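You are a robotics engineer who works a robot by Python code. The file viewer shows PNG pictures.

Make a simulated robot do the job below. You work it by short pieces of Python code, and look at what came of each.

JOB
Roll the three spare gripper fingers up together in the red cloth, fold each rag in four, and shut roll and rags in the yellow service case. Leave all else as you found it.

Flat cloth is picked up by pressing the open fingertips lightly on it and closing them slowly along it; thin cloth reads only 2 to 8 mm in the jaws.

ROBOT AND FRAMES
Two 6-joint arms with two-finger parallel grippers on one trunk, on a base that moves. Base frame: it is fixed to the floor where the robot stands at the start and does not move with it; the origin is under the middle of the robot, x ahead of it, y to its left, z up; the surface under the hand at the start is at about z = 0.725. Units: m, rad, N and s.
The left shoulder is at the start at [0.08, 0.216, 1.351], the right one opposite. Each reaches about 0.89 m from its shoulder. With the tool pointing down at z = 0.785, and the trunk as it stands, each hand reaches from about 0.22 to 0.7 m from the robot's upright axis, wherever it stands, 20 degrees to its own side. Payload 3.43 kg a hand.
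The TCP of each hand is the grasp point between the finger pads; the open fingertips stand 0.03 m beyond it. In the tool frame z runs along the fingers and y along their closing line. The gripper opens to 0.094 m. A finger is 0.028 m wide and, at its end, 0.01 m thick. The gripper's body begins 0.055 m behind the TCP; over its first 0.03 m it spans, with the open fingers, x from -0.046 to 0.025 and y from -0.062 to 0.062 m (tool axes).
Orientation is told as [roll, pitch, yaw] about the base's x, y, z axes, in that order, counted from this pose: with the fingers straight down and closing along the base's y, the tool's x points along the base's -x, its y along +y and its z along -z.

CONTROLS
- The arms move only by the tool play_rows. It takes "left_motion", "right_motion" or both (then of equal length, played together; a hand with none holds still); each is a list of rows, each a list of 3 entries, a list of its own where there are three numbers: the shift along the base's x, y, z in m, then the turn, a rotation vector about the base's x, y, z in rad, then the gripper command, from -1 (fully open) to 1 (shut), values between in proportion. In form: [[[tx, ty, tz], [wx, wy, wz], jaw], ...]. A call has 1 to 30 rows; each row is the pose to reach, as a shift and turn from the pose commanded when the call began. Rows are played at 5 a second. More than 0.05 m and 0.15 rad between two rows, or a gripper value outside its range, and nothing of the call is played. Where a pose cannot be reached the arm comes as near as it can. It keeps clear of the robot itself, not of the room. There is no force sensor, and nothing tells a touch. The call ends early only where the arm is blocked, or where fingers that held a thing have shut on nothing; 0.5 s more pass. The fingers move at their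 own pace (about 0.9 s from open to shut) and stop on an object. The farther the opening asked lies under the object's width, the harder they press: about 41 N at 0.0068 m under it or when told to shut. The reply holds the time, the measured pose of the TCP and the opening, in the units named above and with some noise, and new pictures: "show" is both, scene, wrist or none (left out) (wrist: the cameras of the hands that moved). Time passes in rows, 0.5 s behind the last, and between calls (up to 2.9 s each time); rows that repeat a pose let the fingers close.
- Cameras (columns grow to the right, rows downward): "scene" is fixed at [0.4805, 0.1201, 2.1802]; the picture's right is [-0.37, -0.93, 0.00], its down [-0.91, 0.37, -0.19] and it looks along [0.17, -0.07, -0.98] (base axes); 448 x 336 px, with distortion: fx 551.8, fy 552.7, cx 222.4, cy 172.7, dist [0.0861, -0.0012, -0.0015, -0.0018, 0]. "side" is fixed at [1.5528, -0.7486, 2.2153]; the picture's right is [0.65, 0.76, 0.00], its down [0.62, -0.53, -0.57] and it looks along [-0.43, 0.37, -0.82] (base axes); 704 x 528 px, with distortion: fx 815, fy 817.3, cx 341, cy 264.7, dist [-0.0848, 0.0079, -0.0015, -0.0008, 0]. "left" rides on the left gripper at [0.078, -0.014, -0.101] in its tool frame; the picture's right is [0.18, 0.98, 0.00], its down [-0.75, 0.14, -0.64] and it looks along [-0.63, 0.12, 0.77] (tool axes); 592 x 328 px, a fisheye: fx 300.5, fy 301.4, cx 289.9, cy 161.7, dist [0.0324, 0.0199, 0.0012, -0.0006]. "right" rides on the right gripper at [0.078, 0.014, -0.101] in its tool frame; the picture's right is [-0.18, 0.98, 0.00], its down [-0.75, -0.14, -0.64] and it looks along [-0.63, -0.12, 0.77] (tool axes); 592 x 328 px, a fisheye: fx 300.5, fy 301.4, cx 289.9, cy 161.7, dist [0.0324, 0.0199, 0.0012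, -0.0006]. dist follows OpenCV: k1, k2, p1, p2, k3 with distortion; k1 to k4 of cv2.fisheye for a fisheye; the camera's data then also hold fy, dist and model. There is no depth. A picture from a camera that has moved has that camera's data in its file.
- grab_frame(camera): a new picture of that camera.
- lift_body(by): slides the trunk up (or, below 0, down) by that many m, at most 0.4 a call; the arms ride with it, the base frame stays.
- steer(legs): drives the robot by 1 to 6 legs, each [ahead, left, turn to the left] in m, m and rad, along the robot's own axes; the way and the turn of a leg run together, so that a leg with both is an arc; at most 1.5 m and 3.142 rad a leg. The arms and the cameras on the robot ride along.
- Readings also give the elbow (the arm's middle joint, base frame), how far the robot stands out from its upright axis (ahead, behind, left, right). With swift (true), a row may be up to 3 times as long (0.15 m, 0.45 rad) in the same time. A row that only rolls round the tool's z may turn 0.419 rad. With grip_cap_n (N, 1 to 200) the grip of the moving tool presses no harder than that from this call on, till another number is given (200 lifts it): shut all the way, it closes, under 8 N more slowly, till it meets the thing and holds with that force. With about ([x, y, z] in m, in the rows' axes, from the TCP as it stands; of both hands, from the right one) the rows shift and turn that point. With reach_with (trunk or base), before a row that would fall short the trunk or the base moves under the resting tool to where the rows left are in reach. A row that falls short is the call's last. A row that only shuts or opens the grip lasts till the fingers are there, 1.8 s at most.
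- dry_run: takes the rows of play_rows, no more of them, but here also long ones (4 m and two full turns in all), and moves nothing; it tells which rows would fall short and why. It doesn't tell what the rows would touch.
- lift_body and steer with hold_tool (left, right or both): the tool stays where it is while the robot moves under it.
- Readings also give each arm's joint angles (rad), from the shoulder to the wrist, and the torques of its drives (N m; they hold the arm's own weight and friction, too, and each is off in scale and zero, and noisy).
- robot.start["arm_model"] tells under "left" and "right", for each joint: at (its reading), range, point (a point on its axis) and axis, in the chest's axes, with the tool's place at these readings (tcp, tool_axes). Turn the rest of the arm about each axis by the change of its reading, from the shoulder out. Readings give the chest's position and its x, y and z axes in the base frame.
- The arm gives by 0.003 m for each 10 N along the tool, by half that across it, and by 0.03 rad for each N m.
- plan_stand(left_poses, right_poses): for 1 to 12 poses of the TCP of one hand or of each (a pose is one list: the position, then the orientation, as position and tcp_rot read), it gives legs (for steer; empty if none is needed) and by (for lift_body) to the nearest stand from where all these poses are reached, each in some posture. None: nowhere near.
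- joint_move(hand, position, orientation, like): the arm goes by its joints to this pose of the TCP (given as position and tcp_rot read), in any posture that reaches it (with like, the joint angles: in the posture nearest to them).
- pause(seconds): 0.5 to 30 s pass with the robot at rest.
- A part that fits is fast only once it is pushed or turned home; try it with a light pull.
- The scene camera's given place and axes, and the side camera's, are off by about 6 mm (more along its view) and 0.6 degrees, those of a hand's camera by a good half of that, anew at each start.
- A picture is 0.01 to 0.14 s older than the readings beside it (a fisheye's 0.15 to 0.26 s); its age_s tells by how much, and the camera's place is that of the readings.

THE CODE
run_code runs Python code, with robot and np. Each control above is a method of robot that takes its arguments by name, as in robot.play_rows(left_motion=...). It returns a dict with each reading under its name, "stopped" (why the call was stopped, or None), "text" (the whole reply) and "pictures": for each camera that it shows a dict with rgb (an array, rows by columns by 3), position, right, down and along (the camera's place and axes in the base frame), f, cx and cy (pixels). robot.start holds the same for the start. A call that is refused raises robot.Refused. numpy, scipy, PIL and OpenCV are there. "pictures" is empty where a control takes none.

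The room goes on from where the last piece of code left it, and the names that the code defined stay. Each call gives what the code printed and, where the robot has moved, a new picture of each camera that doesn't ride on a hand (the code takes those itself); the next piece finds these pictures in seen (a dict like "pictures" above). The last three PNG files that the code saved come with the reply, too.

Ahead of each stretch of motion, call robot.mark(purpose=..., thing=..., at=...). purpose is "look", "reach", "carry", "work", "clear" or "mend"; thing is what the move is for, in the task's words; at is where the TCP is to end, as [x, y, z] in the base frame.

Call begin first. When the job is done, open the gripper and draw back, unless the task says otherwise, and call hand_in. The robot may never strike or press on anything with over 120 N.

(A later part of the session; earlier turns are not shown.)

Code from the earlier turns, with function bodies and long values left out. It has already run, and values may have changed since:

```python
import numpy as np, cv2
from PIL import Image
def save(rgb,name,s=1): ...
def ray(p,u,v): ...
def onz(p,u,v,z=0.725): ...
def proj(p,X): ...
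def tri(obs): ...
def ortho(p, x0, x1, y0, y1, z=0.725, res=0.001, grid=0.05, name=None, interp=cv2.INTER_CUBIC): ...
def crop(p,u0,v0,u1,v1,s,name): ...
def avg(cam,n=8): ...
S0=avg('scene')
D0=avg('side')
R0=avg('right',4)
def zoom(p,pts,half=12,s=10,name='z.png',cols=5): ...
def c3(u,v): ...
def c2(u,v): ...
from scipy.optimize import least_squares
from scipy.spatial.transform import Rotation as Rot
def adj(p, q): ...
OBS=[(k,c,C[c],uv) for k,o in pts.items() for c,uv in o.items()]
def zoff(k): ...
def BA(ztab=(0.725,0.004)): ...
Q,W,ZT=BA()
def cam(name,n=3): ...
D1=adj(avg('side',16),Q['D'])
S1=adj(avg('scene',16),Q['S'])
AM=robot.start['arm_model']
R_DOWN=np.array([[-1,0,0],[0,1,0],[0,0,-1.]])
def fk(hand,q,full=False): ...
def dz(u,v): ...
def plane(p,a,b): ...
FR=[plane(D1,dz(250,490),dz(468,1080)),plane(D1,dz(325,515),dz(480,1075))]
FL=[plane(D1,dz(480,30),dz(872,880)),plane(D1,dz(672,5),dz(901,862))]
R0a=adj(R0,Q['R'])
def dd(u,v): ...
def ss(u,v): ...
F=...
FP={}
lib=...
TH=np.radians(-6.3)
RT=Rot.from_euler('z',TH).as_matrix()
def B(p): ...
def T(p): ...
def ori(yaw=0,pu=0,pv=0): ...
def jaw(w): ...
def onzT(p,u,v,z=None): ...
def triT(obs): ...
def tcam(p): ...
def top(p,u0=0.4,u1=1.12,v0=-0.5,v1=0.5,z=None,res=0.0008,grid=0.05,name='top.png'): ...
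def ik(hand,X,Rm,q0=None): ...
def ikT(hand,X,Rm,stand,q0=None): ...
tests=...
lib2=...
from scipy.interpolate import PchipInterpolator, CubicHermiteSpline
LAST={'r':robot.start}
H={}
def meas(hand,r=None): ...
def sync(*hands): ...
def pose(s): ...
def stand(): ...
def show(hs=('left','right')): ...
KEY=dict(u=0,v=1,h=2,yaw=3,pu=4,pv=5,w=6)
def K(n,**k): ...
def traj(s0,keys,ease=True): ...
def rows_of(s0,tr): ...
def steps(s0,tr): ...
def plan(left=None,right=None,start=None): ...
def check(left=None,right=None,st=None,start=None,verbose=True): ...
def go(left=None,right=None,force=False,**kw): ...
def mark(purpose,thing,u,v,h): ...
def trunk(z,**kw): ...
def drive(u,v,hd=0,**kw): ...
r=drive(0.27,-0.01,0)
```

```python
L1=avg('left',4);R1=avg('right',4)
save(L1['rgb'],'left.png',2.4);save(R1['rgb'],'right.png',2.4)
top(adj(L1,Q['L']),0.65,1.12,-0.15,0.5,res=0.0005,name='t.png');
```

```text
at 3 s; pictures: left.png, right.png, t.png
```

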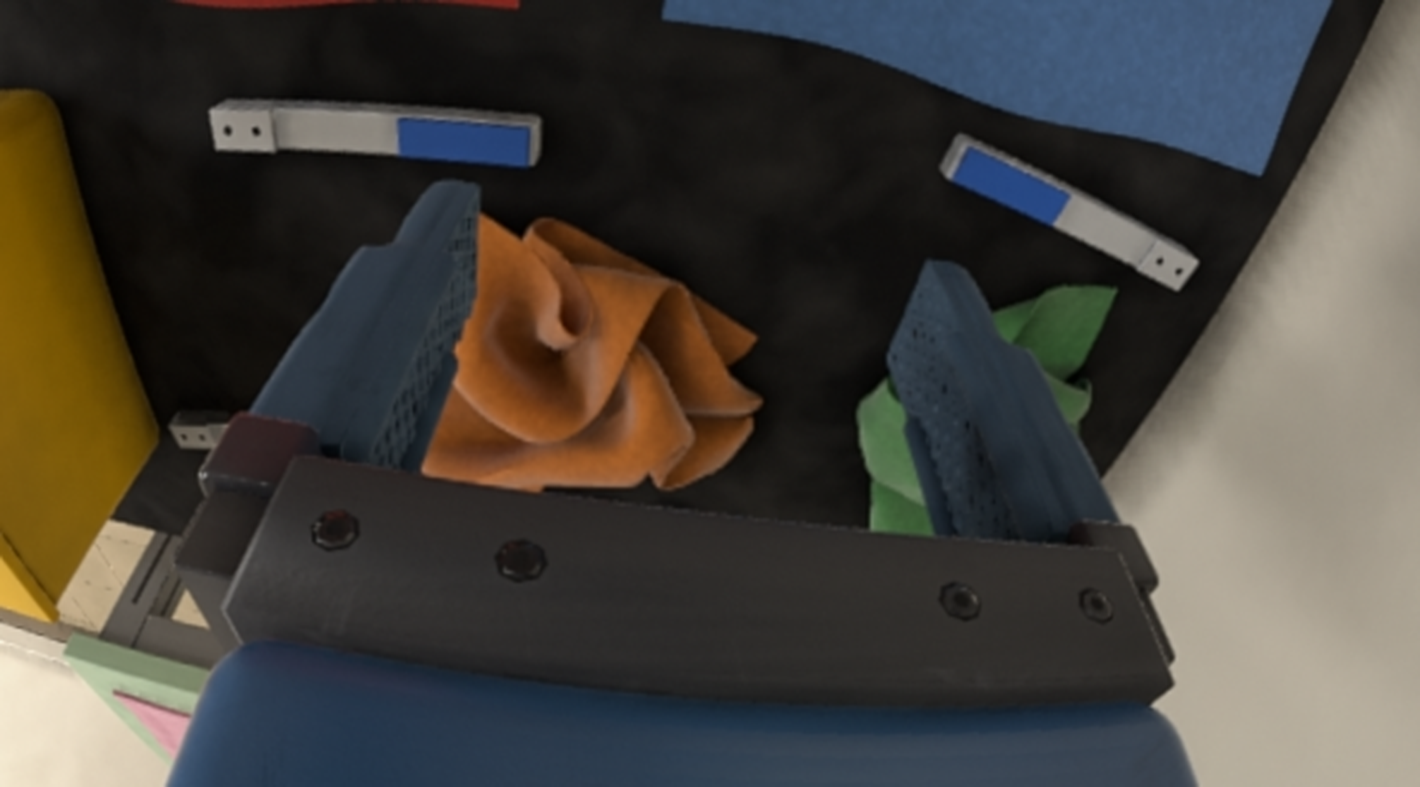

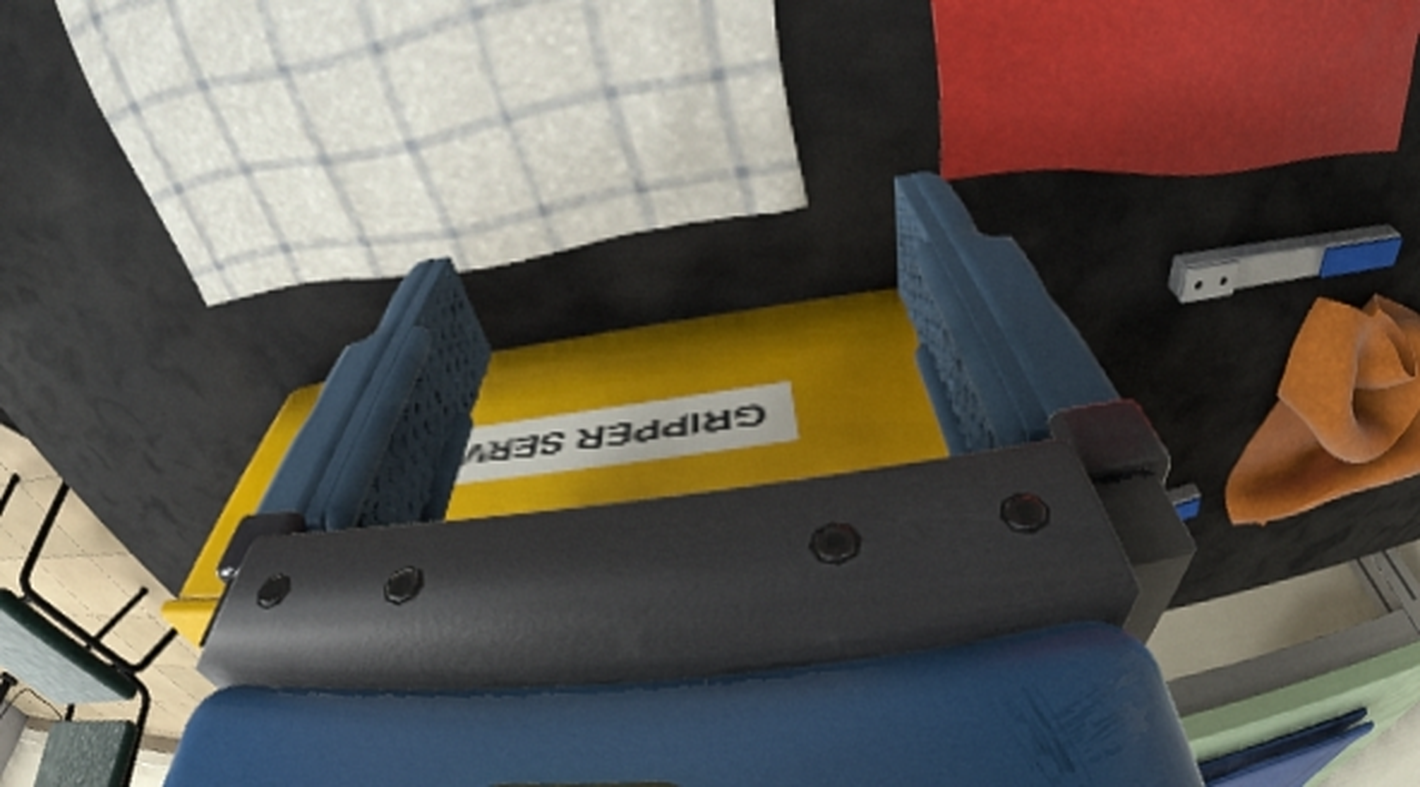

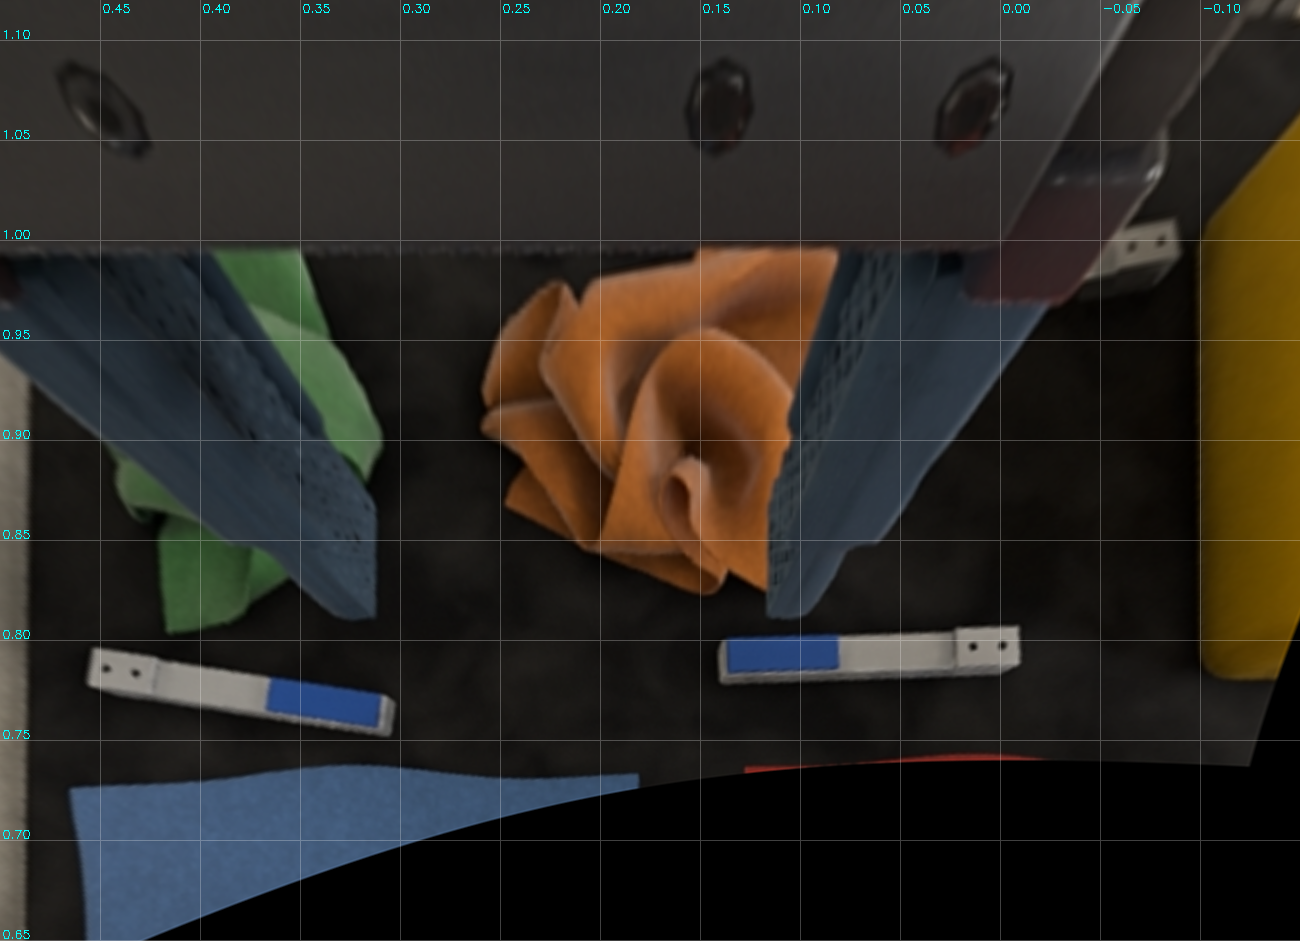

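```python
def c24(u,v): return (u/2.4-0.29,v/2.4-0.29)
new=[('red_fl','L',L1,c24(519,9)),('blue_fr','L',L1,c24(663,20)),('blue_fl','L',L1,c24(1262,177)),
('B_h1','L',L1,c24(227.5,131)),('B_h2','L',L1,c24(256,131)),('A_h1','L',L1,c24(1179,270.5)),('A_h2','L',L1,c24(1160,261)),('C_h1','L',L1,c24(186,434)),('C_h2','L',L1,c24(207,434.5)),
('B_h1','R',R1,c24(1198.5,285)),('B_h2','R',R1,c24(1223,281)),('red_fl','R',R1,c24(1398,151)),('chk_fr','R',R1,c24(208,307))]
OBS+=new
for k in ['A_h1','A_h2','B_h1','B_h2','C_h1','C_h2']:
    OBS+=[(k,'S',S0,F[k][0]),(k,'D',D0,F[k][1])]
Q,W,ZTn=BA()
for k in W: print(k,T(W[k]).round(4))
La=adj(L1,Q['L'])
for n,uvs,z in [('Bpad',[(399,118),(530,127),(529,167),(399,156)],.7395),('Bmount',[(209,108),(270,110),(272,152),(215,151)],.741),('Apad',[(968,148),(1070,196),(1052,226),(952,181)],.7395),('Amount',[(1160,236),(1199,262),(1178,292),(1139,271)],.741)]:
    print(n,[onzT(La,*c24(*uv),z)[:2].round(4).tolist() for uv in uvs])
print('chk_fl',onzT(adj(R1,Q['R']),*c24(808,207)))
crop(R1,480,85,592,135,12,'r.png');crop(L1,80,30,235,80,9,'l.png')
```

```text
cost 28.732103793553467 n 90 zt 0.7267 0.0018
S [-0.0013 -0.0016  0.0051  0.0067 -0.0025 -0.0093]
D [-0.0013 -0.0042  0.0093  0.0069 -0.0003 -0.0019]
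L [ 0.0001  0.0002 -0.006  -0.0008 -0.0003  0.0011]
R [ 0.0032  0.0004 -0.0054 -0.0007  0.0006  0.0021]
A_h1 [0.7815 0.4316 0.7416]
A_h2 [0.7793 0.4178 0.7416]
B_h1 [0.7923 0.0081 0.7419]
B_h2 [0.7916 0.0224 0.7417]
C_h1 [ 0.9831 -0.0662  0.7406]
C_h2 [ 0.9807 -0.0519  0.7398]
blue_fl [0.727  0.4617 0.729 ]
blue_fr [0.7345 0.1803 0.7286]
blue_nl [0.4437 0.4576 0.7288]
blue_nr [0.451  0.1773 0.7289]
chk_fr [ 0.7262 -0.4483  0.7287]
chk_nl [ 0.4547 -0.1492  0.729 ]
chk_nr [ 0.4427 -0.4309  0.7286]
lid_fl [ 1.0077 -0.0951  0.865 ]
lid_fr [ 1.0087 -0.4319  0.8646]
lid_nl [ 0.78   -0.0971  0.8655]
lid_nr [ 0.7792 -0.4326  0.8614]
red_fl [0.7378 0.1277 0.7287]
red_fr [ 0.7352 -0.1141  0.7288]
red_nl [0.4574 0.1338 0.7288]
red_nr [ 0.4542 -0.1078  0.7285]
tab_fl [1.1146 0.4862 0.7265]
tab_l [ 0.7588 -0.2247  0.8634]
tab_nl [0.419  0.4854 0.7265]
tab_r [ 0.7582 -0.3037  0.8612]
Bpad [[0.7821, 0.0853], [0.7799, 0.1376], [0.7964, 0.1384], [0.7982, 0.085]]
Bmount [[0.783, -0.0005], [0.7823, 0.0292], [0.8008, 0.0281], [0.8023, -0.0006]]
Apad [[0.755, 0.3048], [0.7628, 0.3575], [0.778, 0.3556], [0.77, 0.3033]]
Amount [[0.7677, 0.411], [0.7741, 0.4409], [0.7919, 0.4388], [0.7871, 0.4099]]
chk_fl [ 0.7386632  -0.167759    0.72741159]
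at 3 s; pictures: r.png, l.png
```

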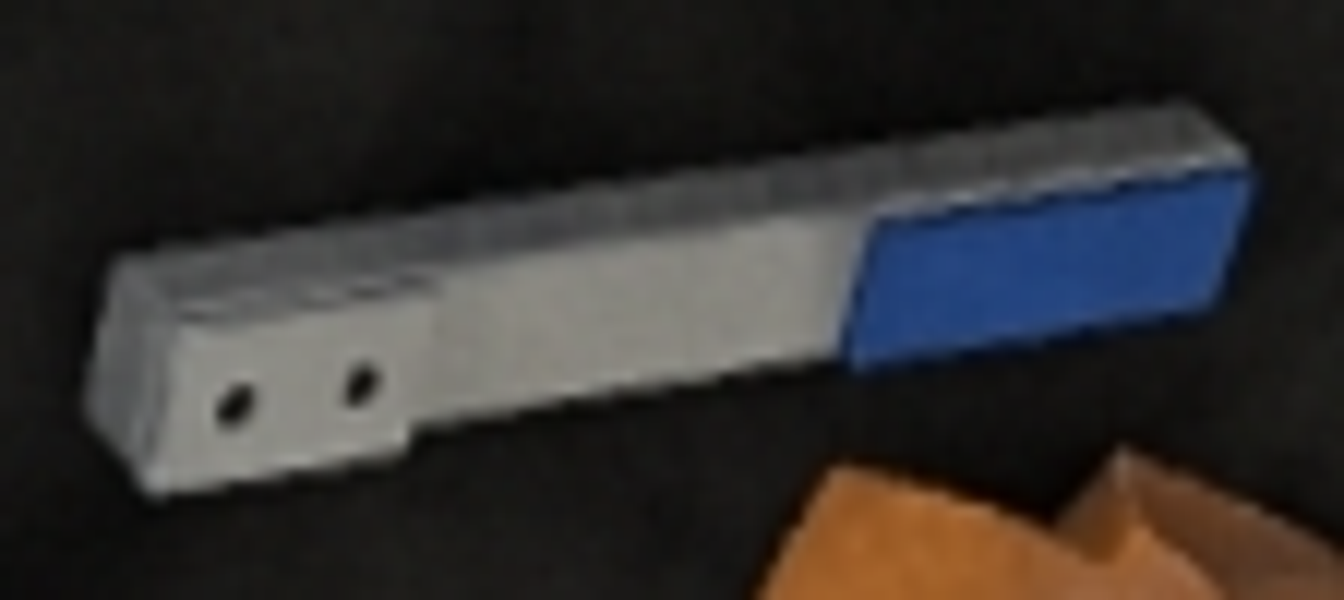

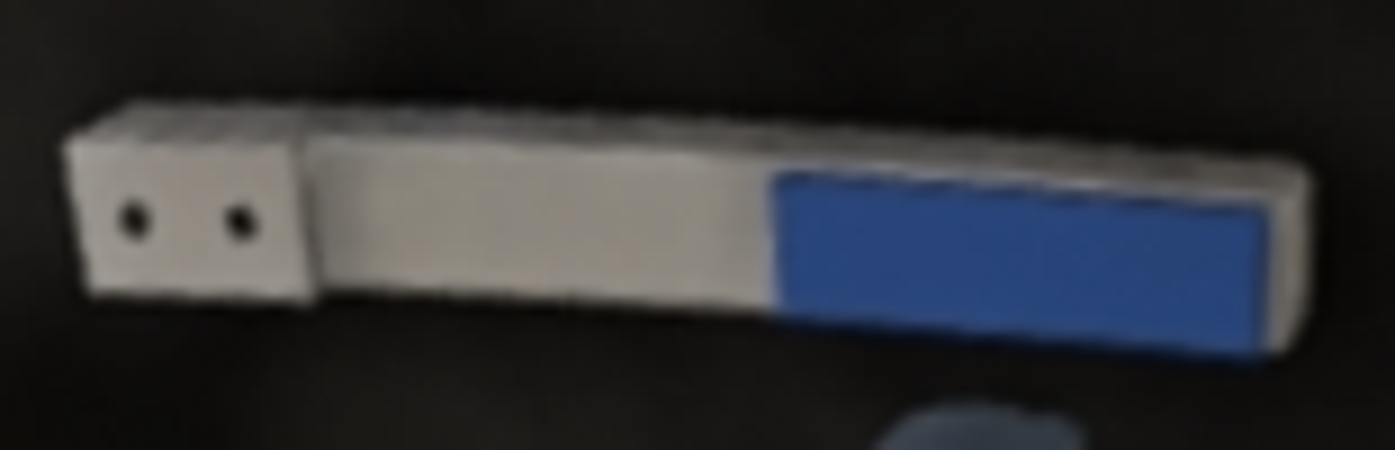

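```python
ZT=0.726;sync()
Lk=[K(5,u=.765,v=.30,h=.115,yaw=-45,w=.06),K(7,u=.7724,v=.3725,h=.045,yaw=-98.5,w=.034)]
Rk=[K(6,u=.715,v=-.04,h=.11,yaw=46,w=.06),K(6,u=.7903,v=.067,h=.045,yaw=91.7,w=.034)]
Lk=[K(7,u=.765,v=.30,h=.115,yaw=-49,w=.06),K(7,u=.7724,v=.3725,h=.045,yaw=-98.5,w=.034)]
Rk=[K(7,u=.715,v=-.04,h=.11,yaw=46,w=.06),K(7,u=.7903,v=.067,h=.045,yaw=91.7,w=.034)]
if check(Lk,Rk):
    mark('reach','spare gripper fingers',.7903,.067,.045)
    go(Lk,Rk)
    L2=avg('left',3);R2=avg('right',3)
    save(L2['rgb'],'left.png',2.4);save(R2['rgb'],'right.png',2.4)
```

```text
left rows 14 step 0.018 0.152 unreach [] 0.0 elbowq 1.41..1.81 wristq -1.99 roll -2.10..-0.08 elbow zmin 1.00 vmax 0.25
right rows 14 step 0.028 0.140 unreach [] 0.0 elbowq 1.04..1.99 wristq -1.98 roll -1.01..0.03 elbow zmin 0.99 vmax -0.11
at 3 s; pictures: none, as the robot has not moved
```

```python
lib3=r'''
def spline(s0,keys):
    ts=[0];S_=[np.array(s0,float)]
    for n,k in keys:
        s=S_[-1].copy()
        for a,b in k.items():
            if a[0]=='d': s[KEY[a[1:]]]+=b
            else: s[KEY[a]]=b
        ts.append(ts[-1]+n);S_.append(s)
    ts=np.array(ts,float);S_=np.array(S_)
    d=PchipInterpolator(ts,S_).derivative()(ts)
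    d[0]=0.6*(S_[1]-S_[0])/(ts[1]-ts[0]);d[-1]=0.4*(S_[-1]-S_[-2])/(ts[-1]-ts[-2])
    sp=CubicHermiteSpline(ts,S_,d)
    return (lambda t: sp(np.minimum(t,ts[-1]))),ts[-1]
def plan(left=None,right=None,start=None):
    st=start or H
    ks={h:k for h,k in(('left',left),('right',right)) if k is not None}
    if all(isinstance(k,np.ndarray) for k in ks.values()): return ks,len(list(ks.values())[0])
    sp={h:spline(st[h],k) for h,k in ks.items()}
    Tn=max(s[1] for s in sp.values());n=int(np.ceil(Tn))
    while True:
        tr={h:s[0](np.arange(1,n+1)*Tn/n) for h,s in sp.items()}
        ab=[steps(st[h],tr[h]) for h in tr]
        if max(a for a,b in ab)<=0.049 and max(b for a,b in ab)<=0.148: return tr,n
        n+=1
'''
exec(lib3)
if check(Lk,Rk):
    mark('reach','spare gripper fingers',.7903,.067,.045)
    go(Lk,Rk)
    L2=avg('left',3);R2=avg('right',3)
    save(L2['rgb'],'left.png',2.4);save(R2['rgb'],'right.png',2.4)
```

```text
left rows 14 step 0.017 0.148 unreach [] 0.0 elbowq 1.41..1.81 wristq -1.99 roll -2.10..-0.09 elbow zmin 1.00 vmax 0.25
right rows 14 step 0.028 0.136 unreach [] 0.0 elbowq 1.04..1.99 wristq -1.98 roll -1.01..0.02 elbow zmin 0.99 vmax -0.11
left meas [0.7735, 0.3721, 0.0442, -98.4, -0.1, -0.2, 0.033] err mm [ 1.1 -0.4 -0.8] tq [-0.24, 13.39, -0.01, 6.74, -0.05, 0.01, 0.06]
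right meas [0.7919, 0.067, 0.0442, 91.5, 0.1, -0.1, 0.0333] err mm [ 1.6  0.  -0.8] tq [0.14, 15.29, 0.77, 6.87, -0.19, -0.07, -0.05]
t 6.5 stand [ 0.276 -0.009 -0.027  1.35 ] stopped None
at 7 s; pictures: scene, side, left.png, right.png
```

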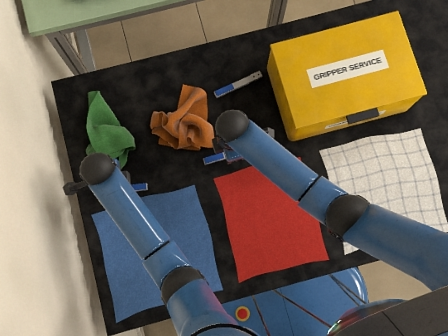

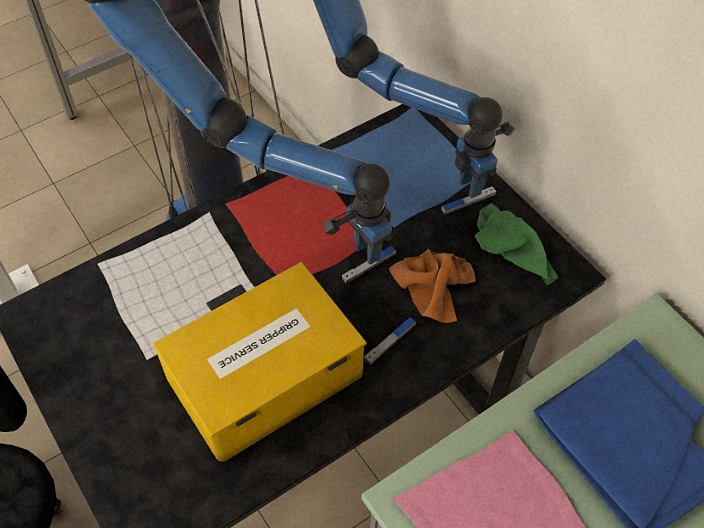

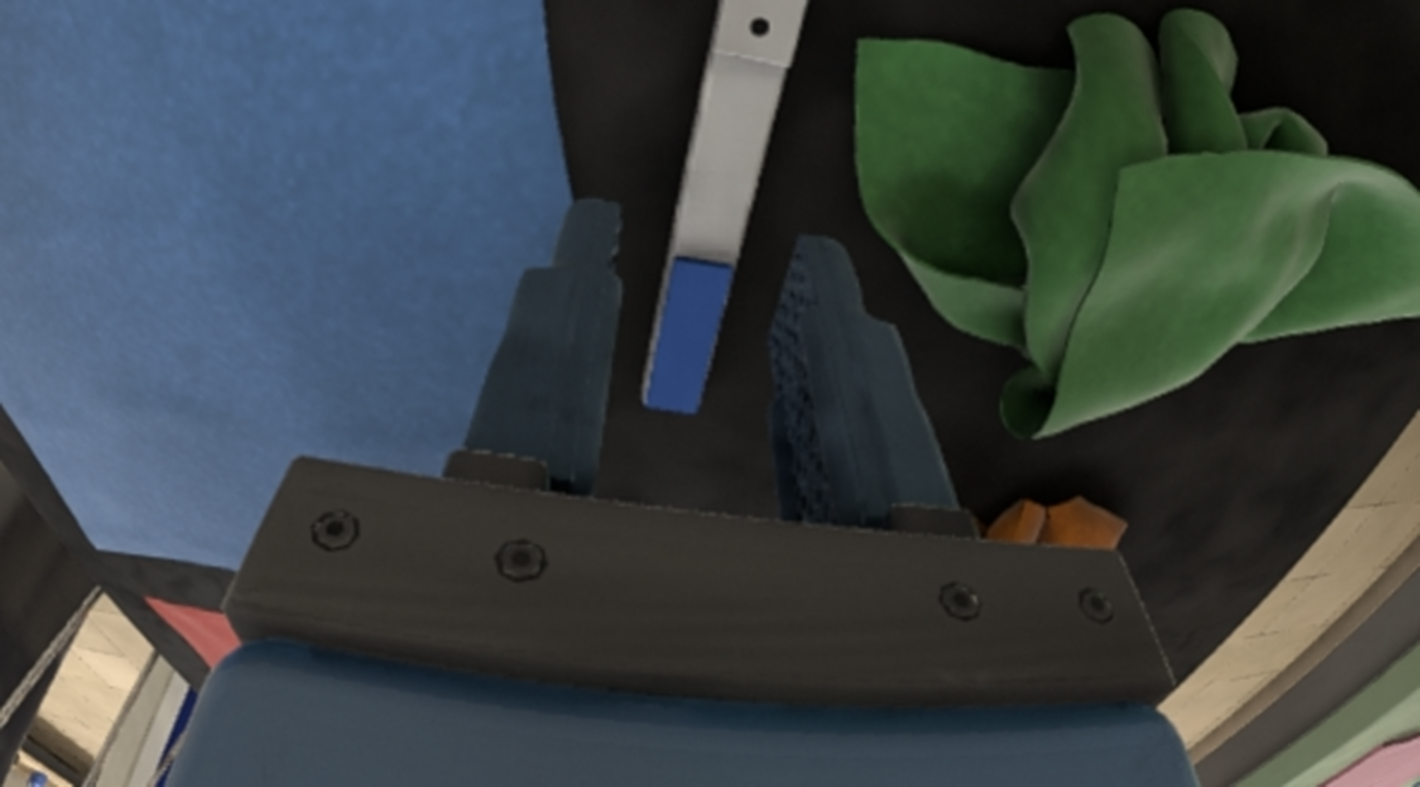

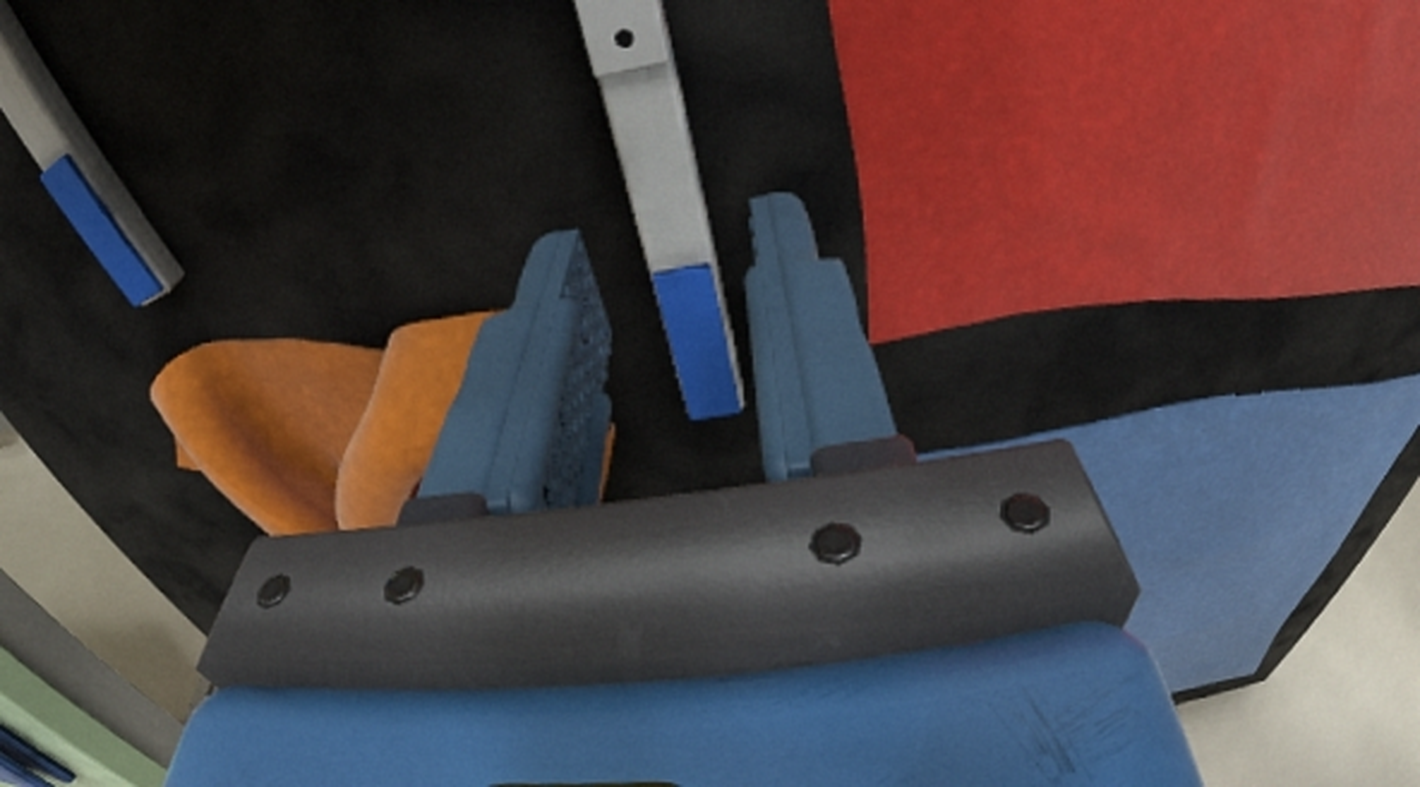

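```python
new=[('A_h2','L',L2,c24(759,26)),('B_h2','R',R2,c24(624,38)),('red_fl','R',R2,c24(869,344)),('blue_nr','L',L2,c24(95,549))]
for k,a,b in zip(['Anb','Afb','Ant','Aft'],[(1070,196),(1052,226),(968,148),(952,181)],[(675,257),(732,266),(648,405),(697,413)]): new+=[(k,'L',L1,c24(*a)),(k,'L',L2,c24(*b))]
for k,a,b in zip(['Bnb','Bfb','Bnt','Bft'],[(399,118),(399,156),(530,127),(529,167)],[(709,265),(654,272),(740,414),(692,420)]): new+=[(k,'L',L1,c24(*a)),(k,'R',R2,c24(*b))]
OBS+=new
Q,W,ZTn=BA()
for k in W:
    if k[0] in 'ABC': print(k,T(W[k]).round(4))
Ra=adj(R2,Q['R']);La=adj(L2,Q['L'])
print([onzT(Ra,*c24(*uv),.7405)[:2].round(4).tolist() for uv in[(40,177),(67,154),(163,289),(136,306)]])
# own fingertips in the hand pictures
def tipview(h,p,name):
    m=meas(h);X,Rm=pose(m);im=cv2.resize(np.asarray(p['rgb']).astype(np.uint8),None,fx=4,fy=4,interpolation=cv2.INTER_CUBIC)
    for sg in(-1,1):
        P_=[B(X+Rm@np.array([a,sg*(m[6]/2+b),.03])) for a,b in[(.014,0),(.014,.01),(-.014,.01),(-.014,0)]]
        uv=(proj(p,P_)+.5)*4-.5;cv2.polylines(im,[uv.round().astype(np.int32)],True,(255,255,0),1)
    Image.fromarray(im[200:750,800:1600]).save(name)
tipview('left',La,'l.png');tipview('right',Ra,'r.png')
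```

```text
cost 42.00773970173548 n 106 zt 0.7277 0.0016
S [-0.0021 -0.0026  0.0051  0.0089 -0.0029 -0.0077]
D [-0.0004 -0.0033  0.0059  0.0062  0.0005 -0.0007]
L [-0.0012  0.0036 -0.0038 -0.0029  0.0003  0.0026]
R [ 0.0051  0.0033 -0.004  -0.0029 -0.0019  0.0031]
A_h1 [0.7863 0.4317 0.7426]
A_h2 [0.7843 0.4179 0.7425]
Afb [0.7823 0.3547 0.7415]
Aft [0.7747 0.3026 0.7415]
Anb [0.7672 0.3568 0.7413]
Ant [0.7598 0.3044 0.7406]
B_h1 [0.7964 0.0083 0.743 ]
B_h2 [0.7959 0.0227 0.7429]
Bfb [0.8015 0.0852 0.7414]
Bft [0.8001 0.1385 0.7419]
Bnb [0.7865 0.0855 0.741 ]
Bnt [0.7845 0.1379 0.742 ]
C_h1 [ 0.9871 -0.0663  0.7416]
C_h2 [ 0.9847 -0.052   0.7408]
[[0.983, 0.0112], [0.9662, 0.0084], [0.9575, 0.0596], [0.9736, 0.0628]]
at 7 s; pictures: l.png, r.png
```

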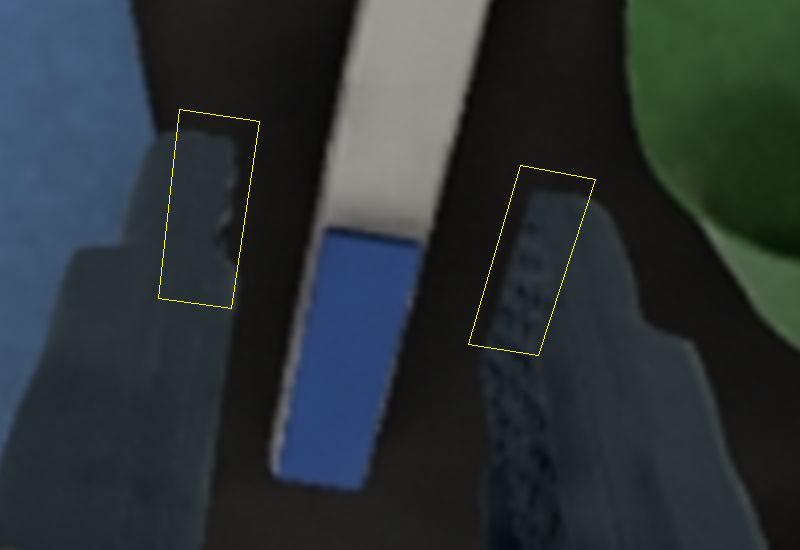

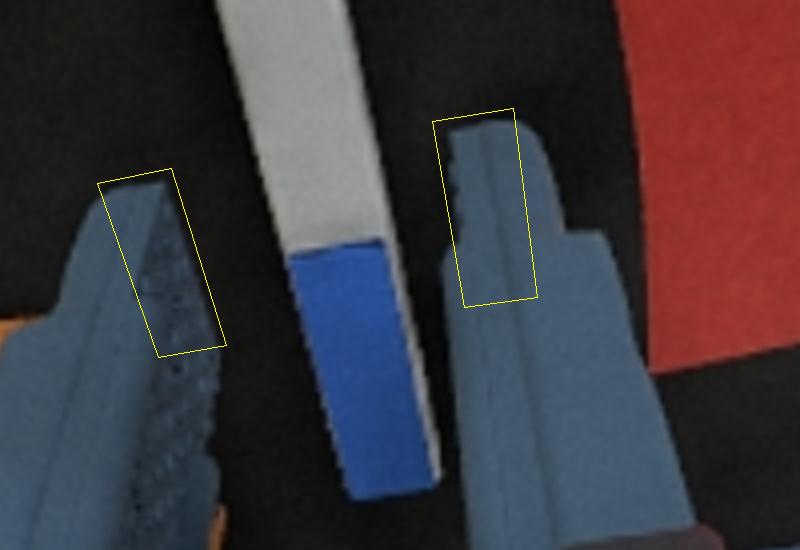

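```python
sync()
Lk=[K(4,u=.776,v=.3725,h=.0075,yaw=-98.5,pu=0,pv=0),K(1),K(4,w=0)]
Rk=[K(4,u=.794,v=.067,h=.004,yaw=91.8,pu=0,pv=0),K(1),K(4,w=0)]
mark('reach','spare gripper fingers',.794,.067,.004)
go(Lk,Rk,grip_cap_n=25)
L3=avg('left',3);R3=avg('right',3)
tipview('left',adj(L3,Q['L']),'l.png');tipview('right',adj(R3,Q['R']),'r.png');save(L3['rgb'],'left.png',2.4)
```

```text
left meas [0.7763, 0.3726, 0.0074, -98.8, 0.3, 0.1, 0.018] err mm [ 0.3  0.1 -0.1] tq [-0.05, 12.92, 0.13, 7.27, -0.18, 0.03, 0.04]
right meas [0.7936, 0.0666, 0.0043, 92.0, 0.1, 0.1, 0.018] err mm [-0.4 -0.4  0.3] tq [-0.07, 16.27, 0.79, 6.0, -0.31, -0.05, -0.05]
t 9.1 stand [ 0.276 -0.009 -0.027  1.35 ] stopped None
at 9 s; pictures: scene, side, l.png, r.png, left.png
```

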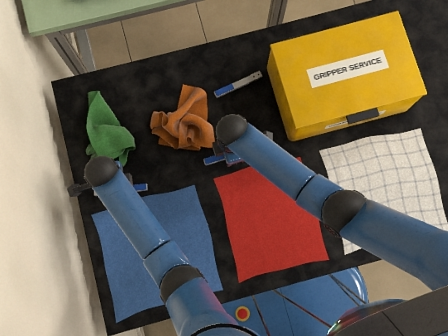

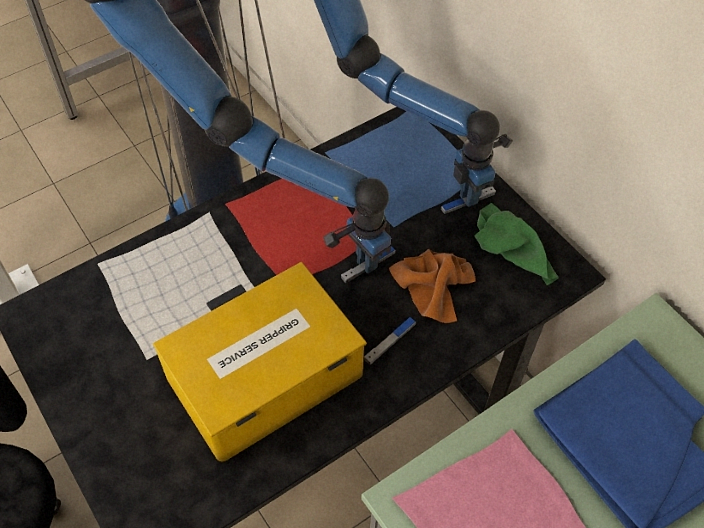

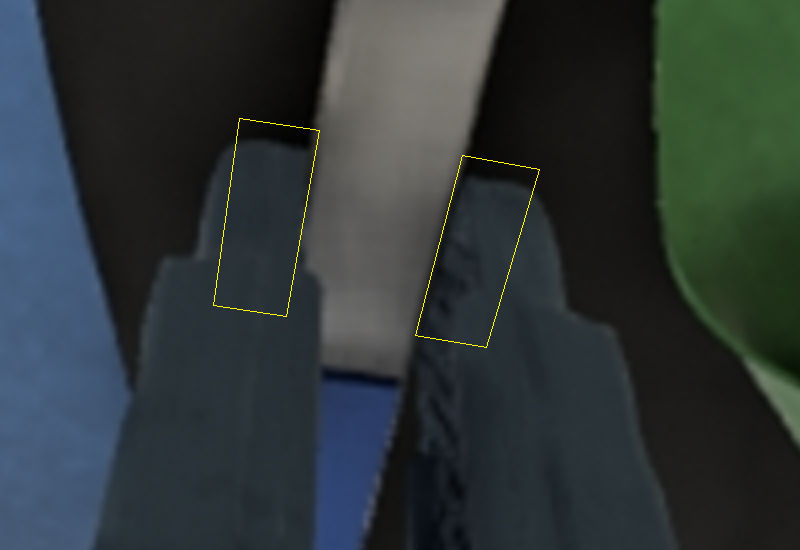

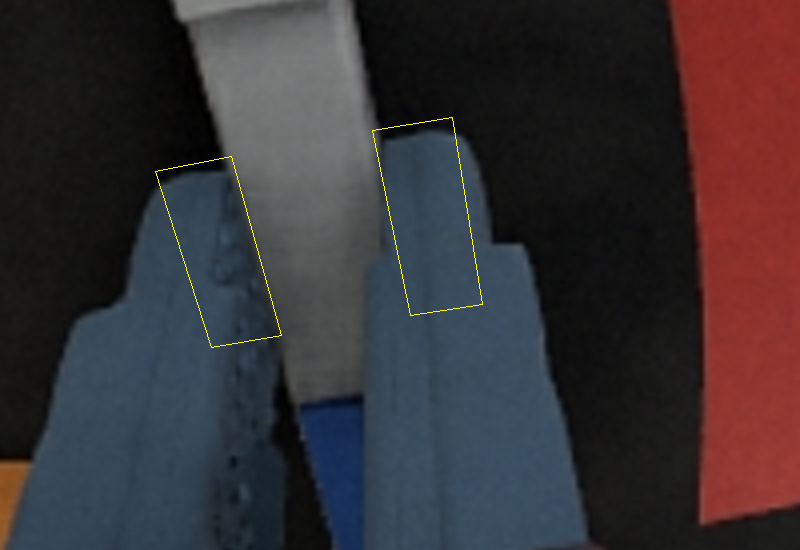

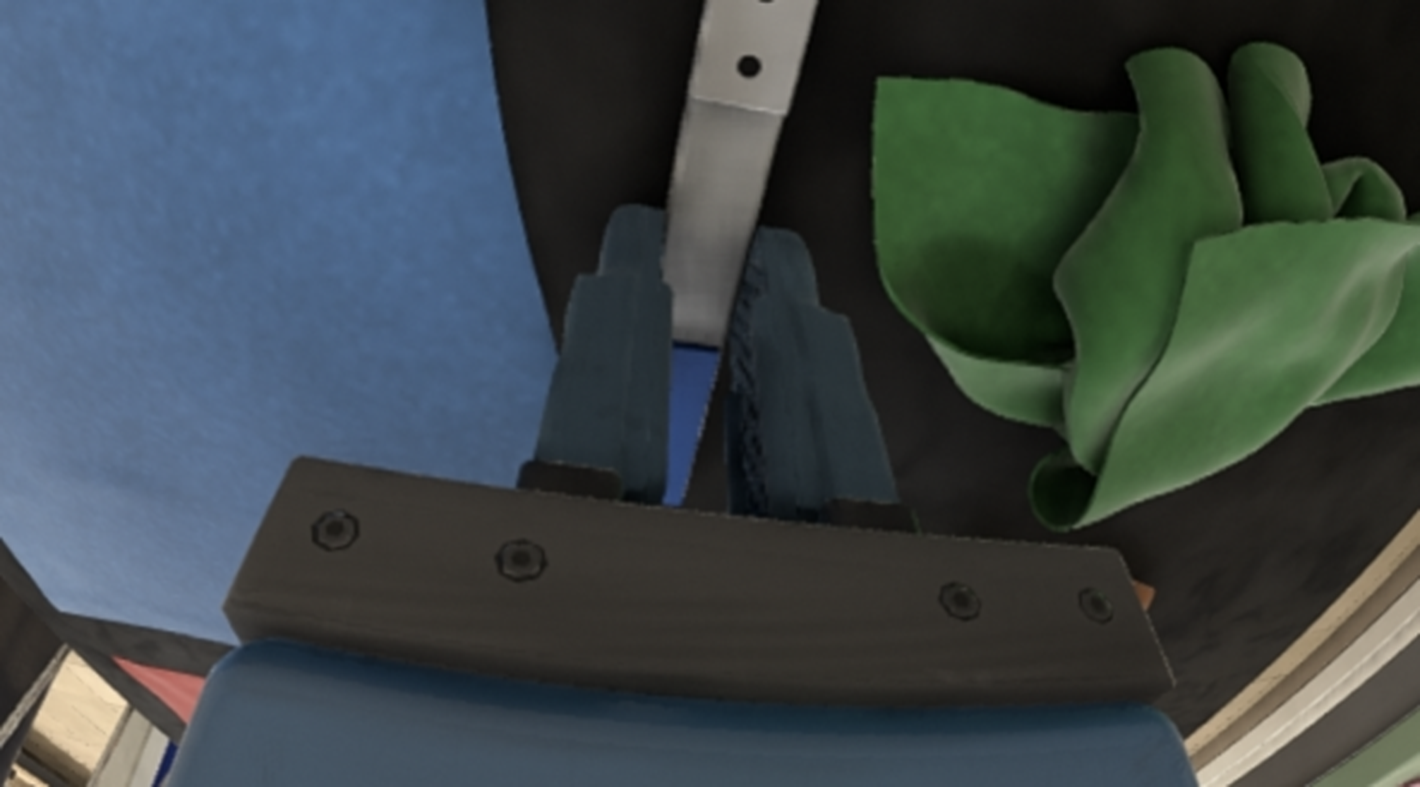

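```python
for k in W:
    if k[:3]=='red': print(k,T(W[k]).round(4))
uf=T(W['red_fl'])[0]/2+T(W['red_fr'])[0]/2+0.003
UC=uf-0.082-0.019;print(uf,UC)
Rk=[K(3,u=.785,v=.064,h=.03),K(4,u=UC+.005,v=.008,h=.028,yaw=89.5),K(3,u=UC-.0105,v=.002,h=.0065),K(1),K(3,w=.03),K(3,h=.045),K(6,u=.66,v=-.20,h=.07)]
Lk=[K(3,h=.03),K(14,u=.69,v=.24,h=.045,yaw=-91),K(7,u=UC+.013,v=.02,h=.04,yaw=-90.5),K(2,u=UC+.0115,v=.007,h=.03)]
tr,n=plan(Lk,Rk);print(np.c_[tr['left'][:,:3],tr['right'][:,:3],tr['right'][:,6]].round(3))
if check(Lk,Rk):
    mark('carry','spare gripper fingers',UC-.0105,.002,.0065)
    go(Lk,Rk)
    L4=cam('left');save(L4['rgb'],'left.png',2.4)
    top(L4,.52,.78,-.15,.15,z=ZT+.017,res=.0003,grid=.01);
```

```text
red_fl [0.7424 0.1276 0.7296]
red_fr [ 0.7391 -0.1137  0.7297]
red_nl [0.4617 0.1345 0.7298]
red_nr [ 0.458  -0.1069  0.7294]
0.74371112676933 0.6427111267693301
[[ 0.776  0.372  0.015  0.792  0.066  0.013  0.   ]
 [ 0.776  0.372  0.024  0.789  0.065  0.024  0.   ]
 [ 0.776  0.372  0.03   0.785  0.064  0.03   0.   ]
 [ 0.775  0.372  0.032  0.762  0.055  0.03   0.   ]
 [ 0.773  0.369  0.034  0.718  0.037  0.029  0.   ]
 [ 0.769  0.365  0.036  0.673  0.018  0.029  0.   ]
 [ 0.763  0.359  0.038  0.648  0.008  0.028  0.   ]
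 [ 0.757  0.352  0.039  0.64   0.005  0.022  0.   ]
 [ 0.75   0.343  0.04   0.634  0.003  0.012  0.   ]
 [ 0.742  0.333  0.041  0.632  0.002  0.006  0.   ]
 [ 0.734  0.322  0.042  0.632  0.002  0.006  0.   ]
 [ 0.726  0.311  0.043  0.632  0.002  0.006  0.008]
 [ 0.718  0.298  0.044  0.632  0.002  0.006  0.022]
 [ 0.71   0.284  0.044  0.632  0.002  0.006  0.03 ]
 [ 0.703  0.27   0.045  0.632  0.002  0.015  0.03 ]
 [ 0.696  0.255  0.045  0.632  0.002  0.032  0.03 ]
 [ 0.69   0.24   0.045  0.632  0.002  0.045  0.03 ]
 [ 0.684  0.218  0.045  0.634 -0.011  0.051  0.03 ]
 [ 0.678  0.185  0.045  0.639 -0.044  0.057  0.03 ]
 [ 0.672  0.145  0.044  0.645 -0.089  0.061  0.03 ]
 [ 0.666  0.105  0.043  0.651 -0.136  0.065  0.03 ]
 [ 0.661  0.067  0.042  0.657 -0.176  0.068  0.03 ]
 [ 0.658  0.037  0.041  0.66  -0.2    0.07   0.03 ]
 [ 0.656  0.02   0.04   0.66  -0.2    0.07   0.03 ]
 [ 0.655  0.012  0.035  0.66  -0.2    0.07   0.03 ]
 [ 0.654  0.007  0.03   0.66  -0.2    0.07   0.03 ]]
left rows 26 step 0.041 0.014 unreach [] 0.0 elbowq 1.30..1.84 wristq -1.75 roll -2.10..-0.99 elbow zmin 0.99 vmax 0.26
right rows 26 step 0.049 0.014 unreach [] 0.0 elbowq 0.89..1.96 wristq -1.83 roll -1.48..-0.88 elbow zmin 0.99 vmax -0.10
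left meas [0.6538, 0.0072, 0.0308, -90.9, 0.2, -0.0, 0.018] err mm [-0.4  0.2  0.8] tq [0.45, 7.96, 0.09, 7.36, 0.01, -0.05, -0.04]
right meas [0.6589, -0.2003, 0.0705, 89.7, 0.1, -0.0, 0.03] err mm [-1.1 -0.3  0.5] tq [0.4, 5.4, 0.78, 6.48, -0.19, 0.05, -0.13]
t 14.8 stand [ 0.276 -0.009 -0.027  1.35 ] stopped None
at 15 s; pictures: scene, side, left.png, top.png
```

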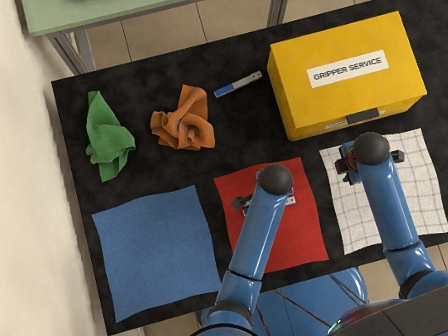

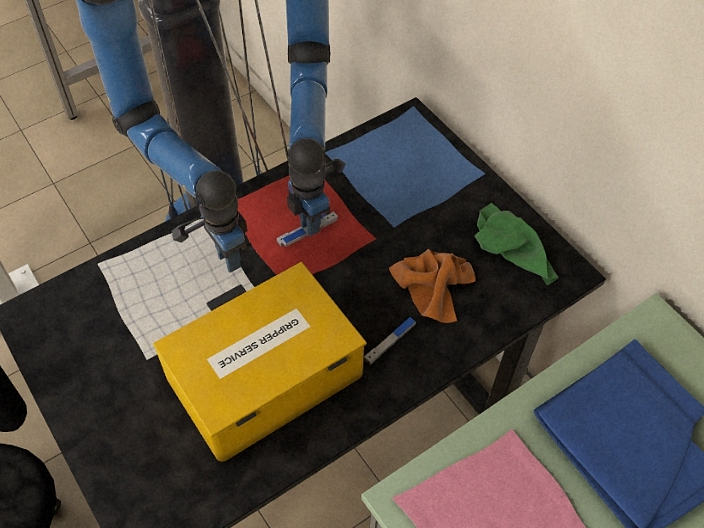

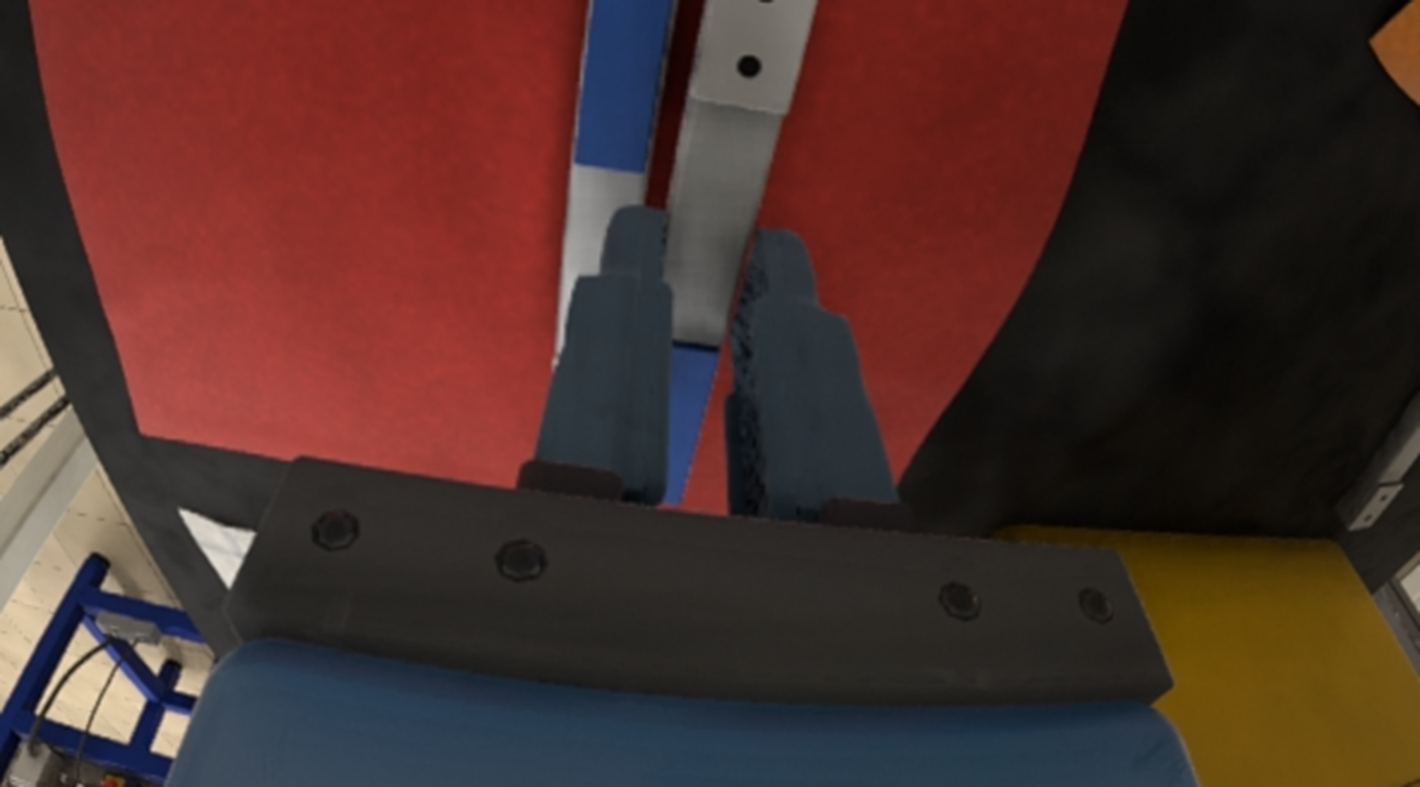

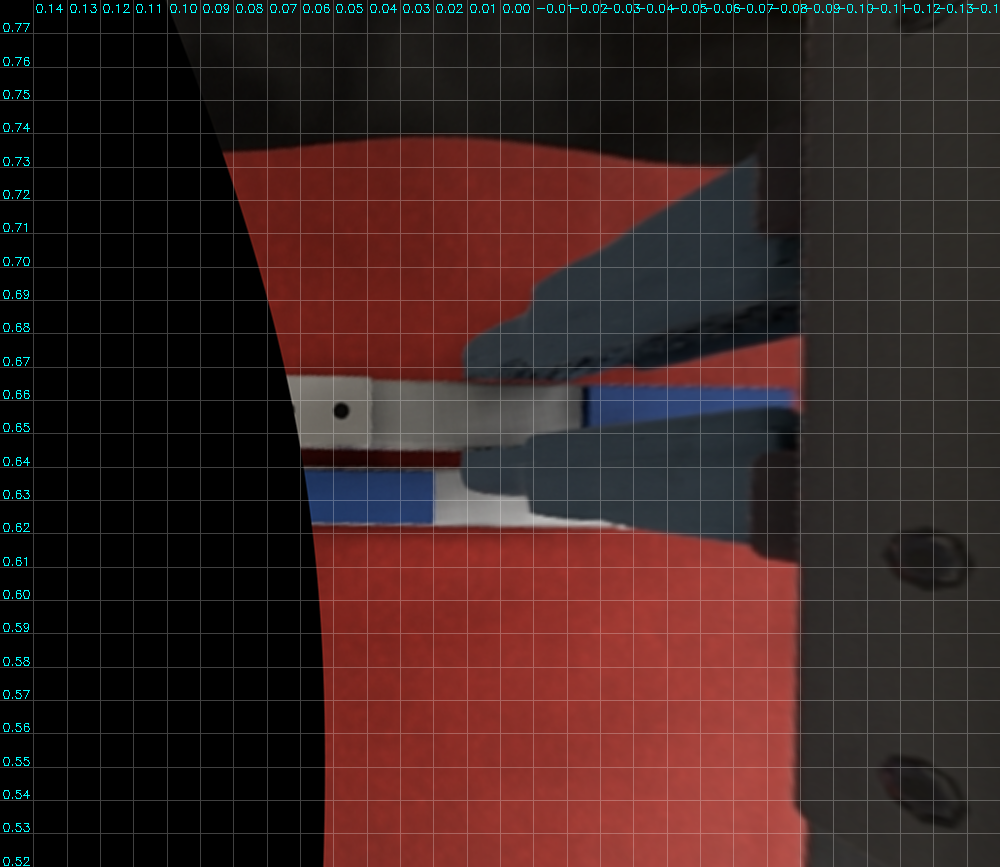

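```python
sync('left')
Lk=[K(3,u=.6512,v=.007,h=.016,yaw=-90.3,pu=0,pv=0),K(1),K(3,w=.028),K(3,h=.05),K(5,u=.78,v=.02,h=.075,yaw=-85,pu=8,w=.036)]
mark('carry','spare gripper fingers',.651,.007,.016)
go(Lk)
st=stand()
for zc in [1.35,1.32,1.3,1.28,1.26,1.24]:
    print(zc,[(pu,round(ikT('left',*pose([.976,-.005,.004,-80,pu,0,0]),(st[0],st[1],st[2],zc))[1],4)) for pu in(10,14,18,22,26,30)],'R',round(ikT('right',*pose(H['right']),(st[0],st[1],st[2],zc))[1],4),'place',round(ikT('left',*pose([.642,.005,.05,-90,0,0,0]),(st[0],st[1],st[2],zc))[1],4))
Sx=cam('scene');Dx=cam('side');top(Dx,.52,.78,-.15,.15,z=ZT+.017,res=.0004,grid=.02,name='d.png');top(Sx,.52,.78,-.15,.15,z=ZT+.017,res=.0004,grid=.02,name='s.png');save(cam('right')['rgb'],'right.png',2.4)
```

```text
left meas [0.7806, 0.0199, 0.0744, -84.9, 7.9, 0.2, 0.036] err mm [ 0.6 -0.1 -0.6] tq [-0.18, 12.14, 0.02, 7.5, -0.13, 0.18, 0.08]
t 18.8 stand [ 0.275 -0.009 -0.027  1.35 ] stopped None
1.35 [(10, 0.0369), (14, 0.0287), (18, 0.0211), (22, 0.0141), (26, 0.0078), (30, 0.0025)] R 0.0 place 0.0
1.32 [(10, 0.0238), (14, 0.0152), (18, 0.0071), (22, 0.0), (26, 0.0), (30, 0.0)] R 0.0 place 0.0
1.3 [(10, 0.0158), (14, 0.0069), (18, 0.0), (22, 0.0), (26, 0.0), (30, 0.0)] R 0.0 place 0.0
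1.28 [(10, 0.0083), (14, 0.0), (18, 0.0), (22, 0.0), (26, 0.0), (30, 0.0)] R 0.0079 place 0.0
1.26 [(10, 0.0014), (14, 0.0), (18, 0.0), (22, 0.0), (26, 0.0), (30, 0.0)] R 0.0188 place 0.0064
1.24 [(10, 0.0), (14, 0.0), (18, 0.0), (22, 0.0), (26, 0.0), (30, 0.0)] R 0.0295 place 0.0176
at 19 s; pictures: scene, side, d.png, s.png, right.png
```

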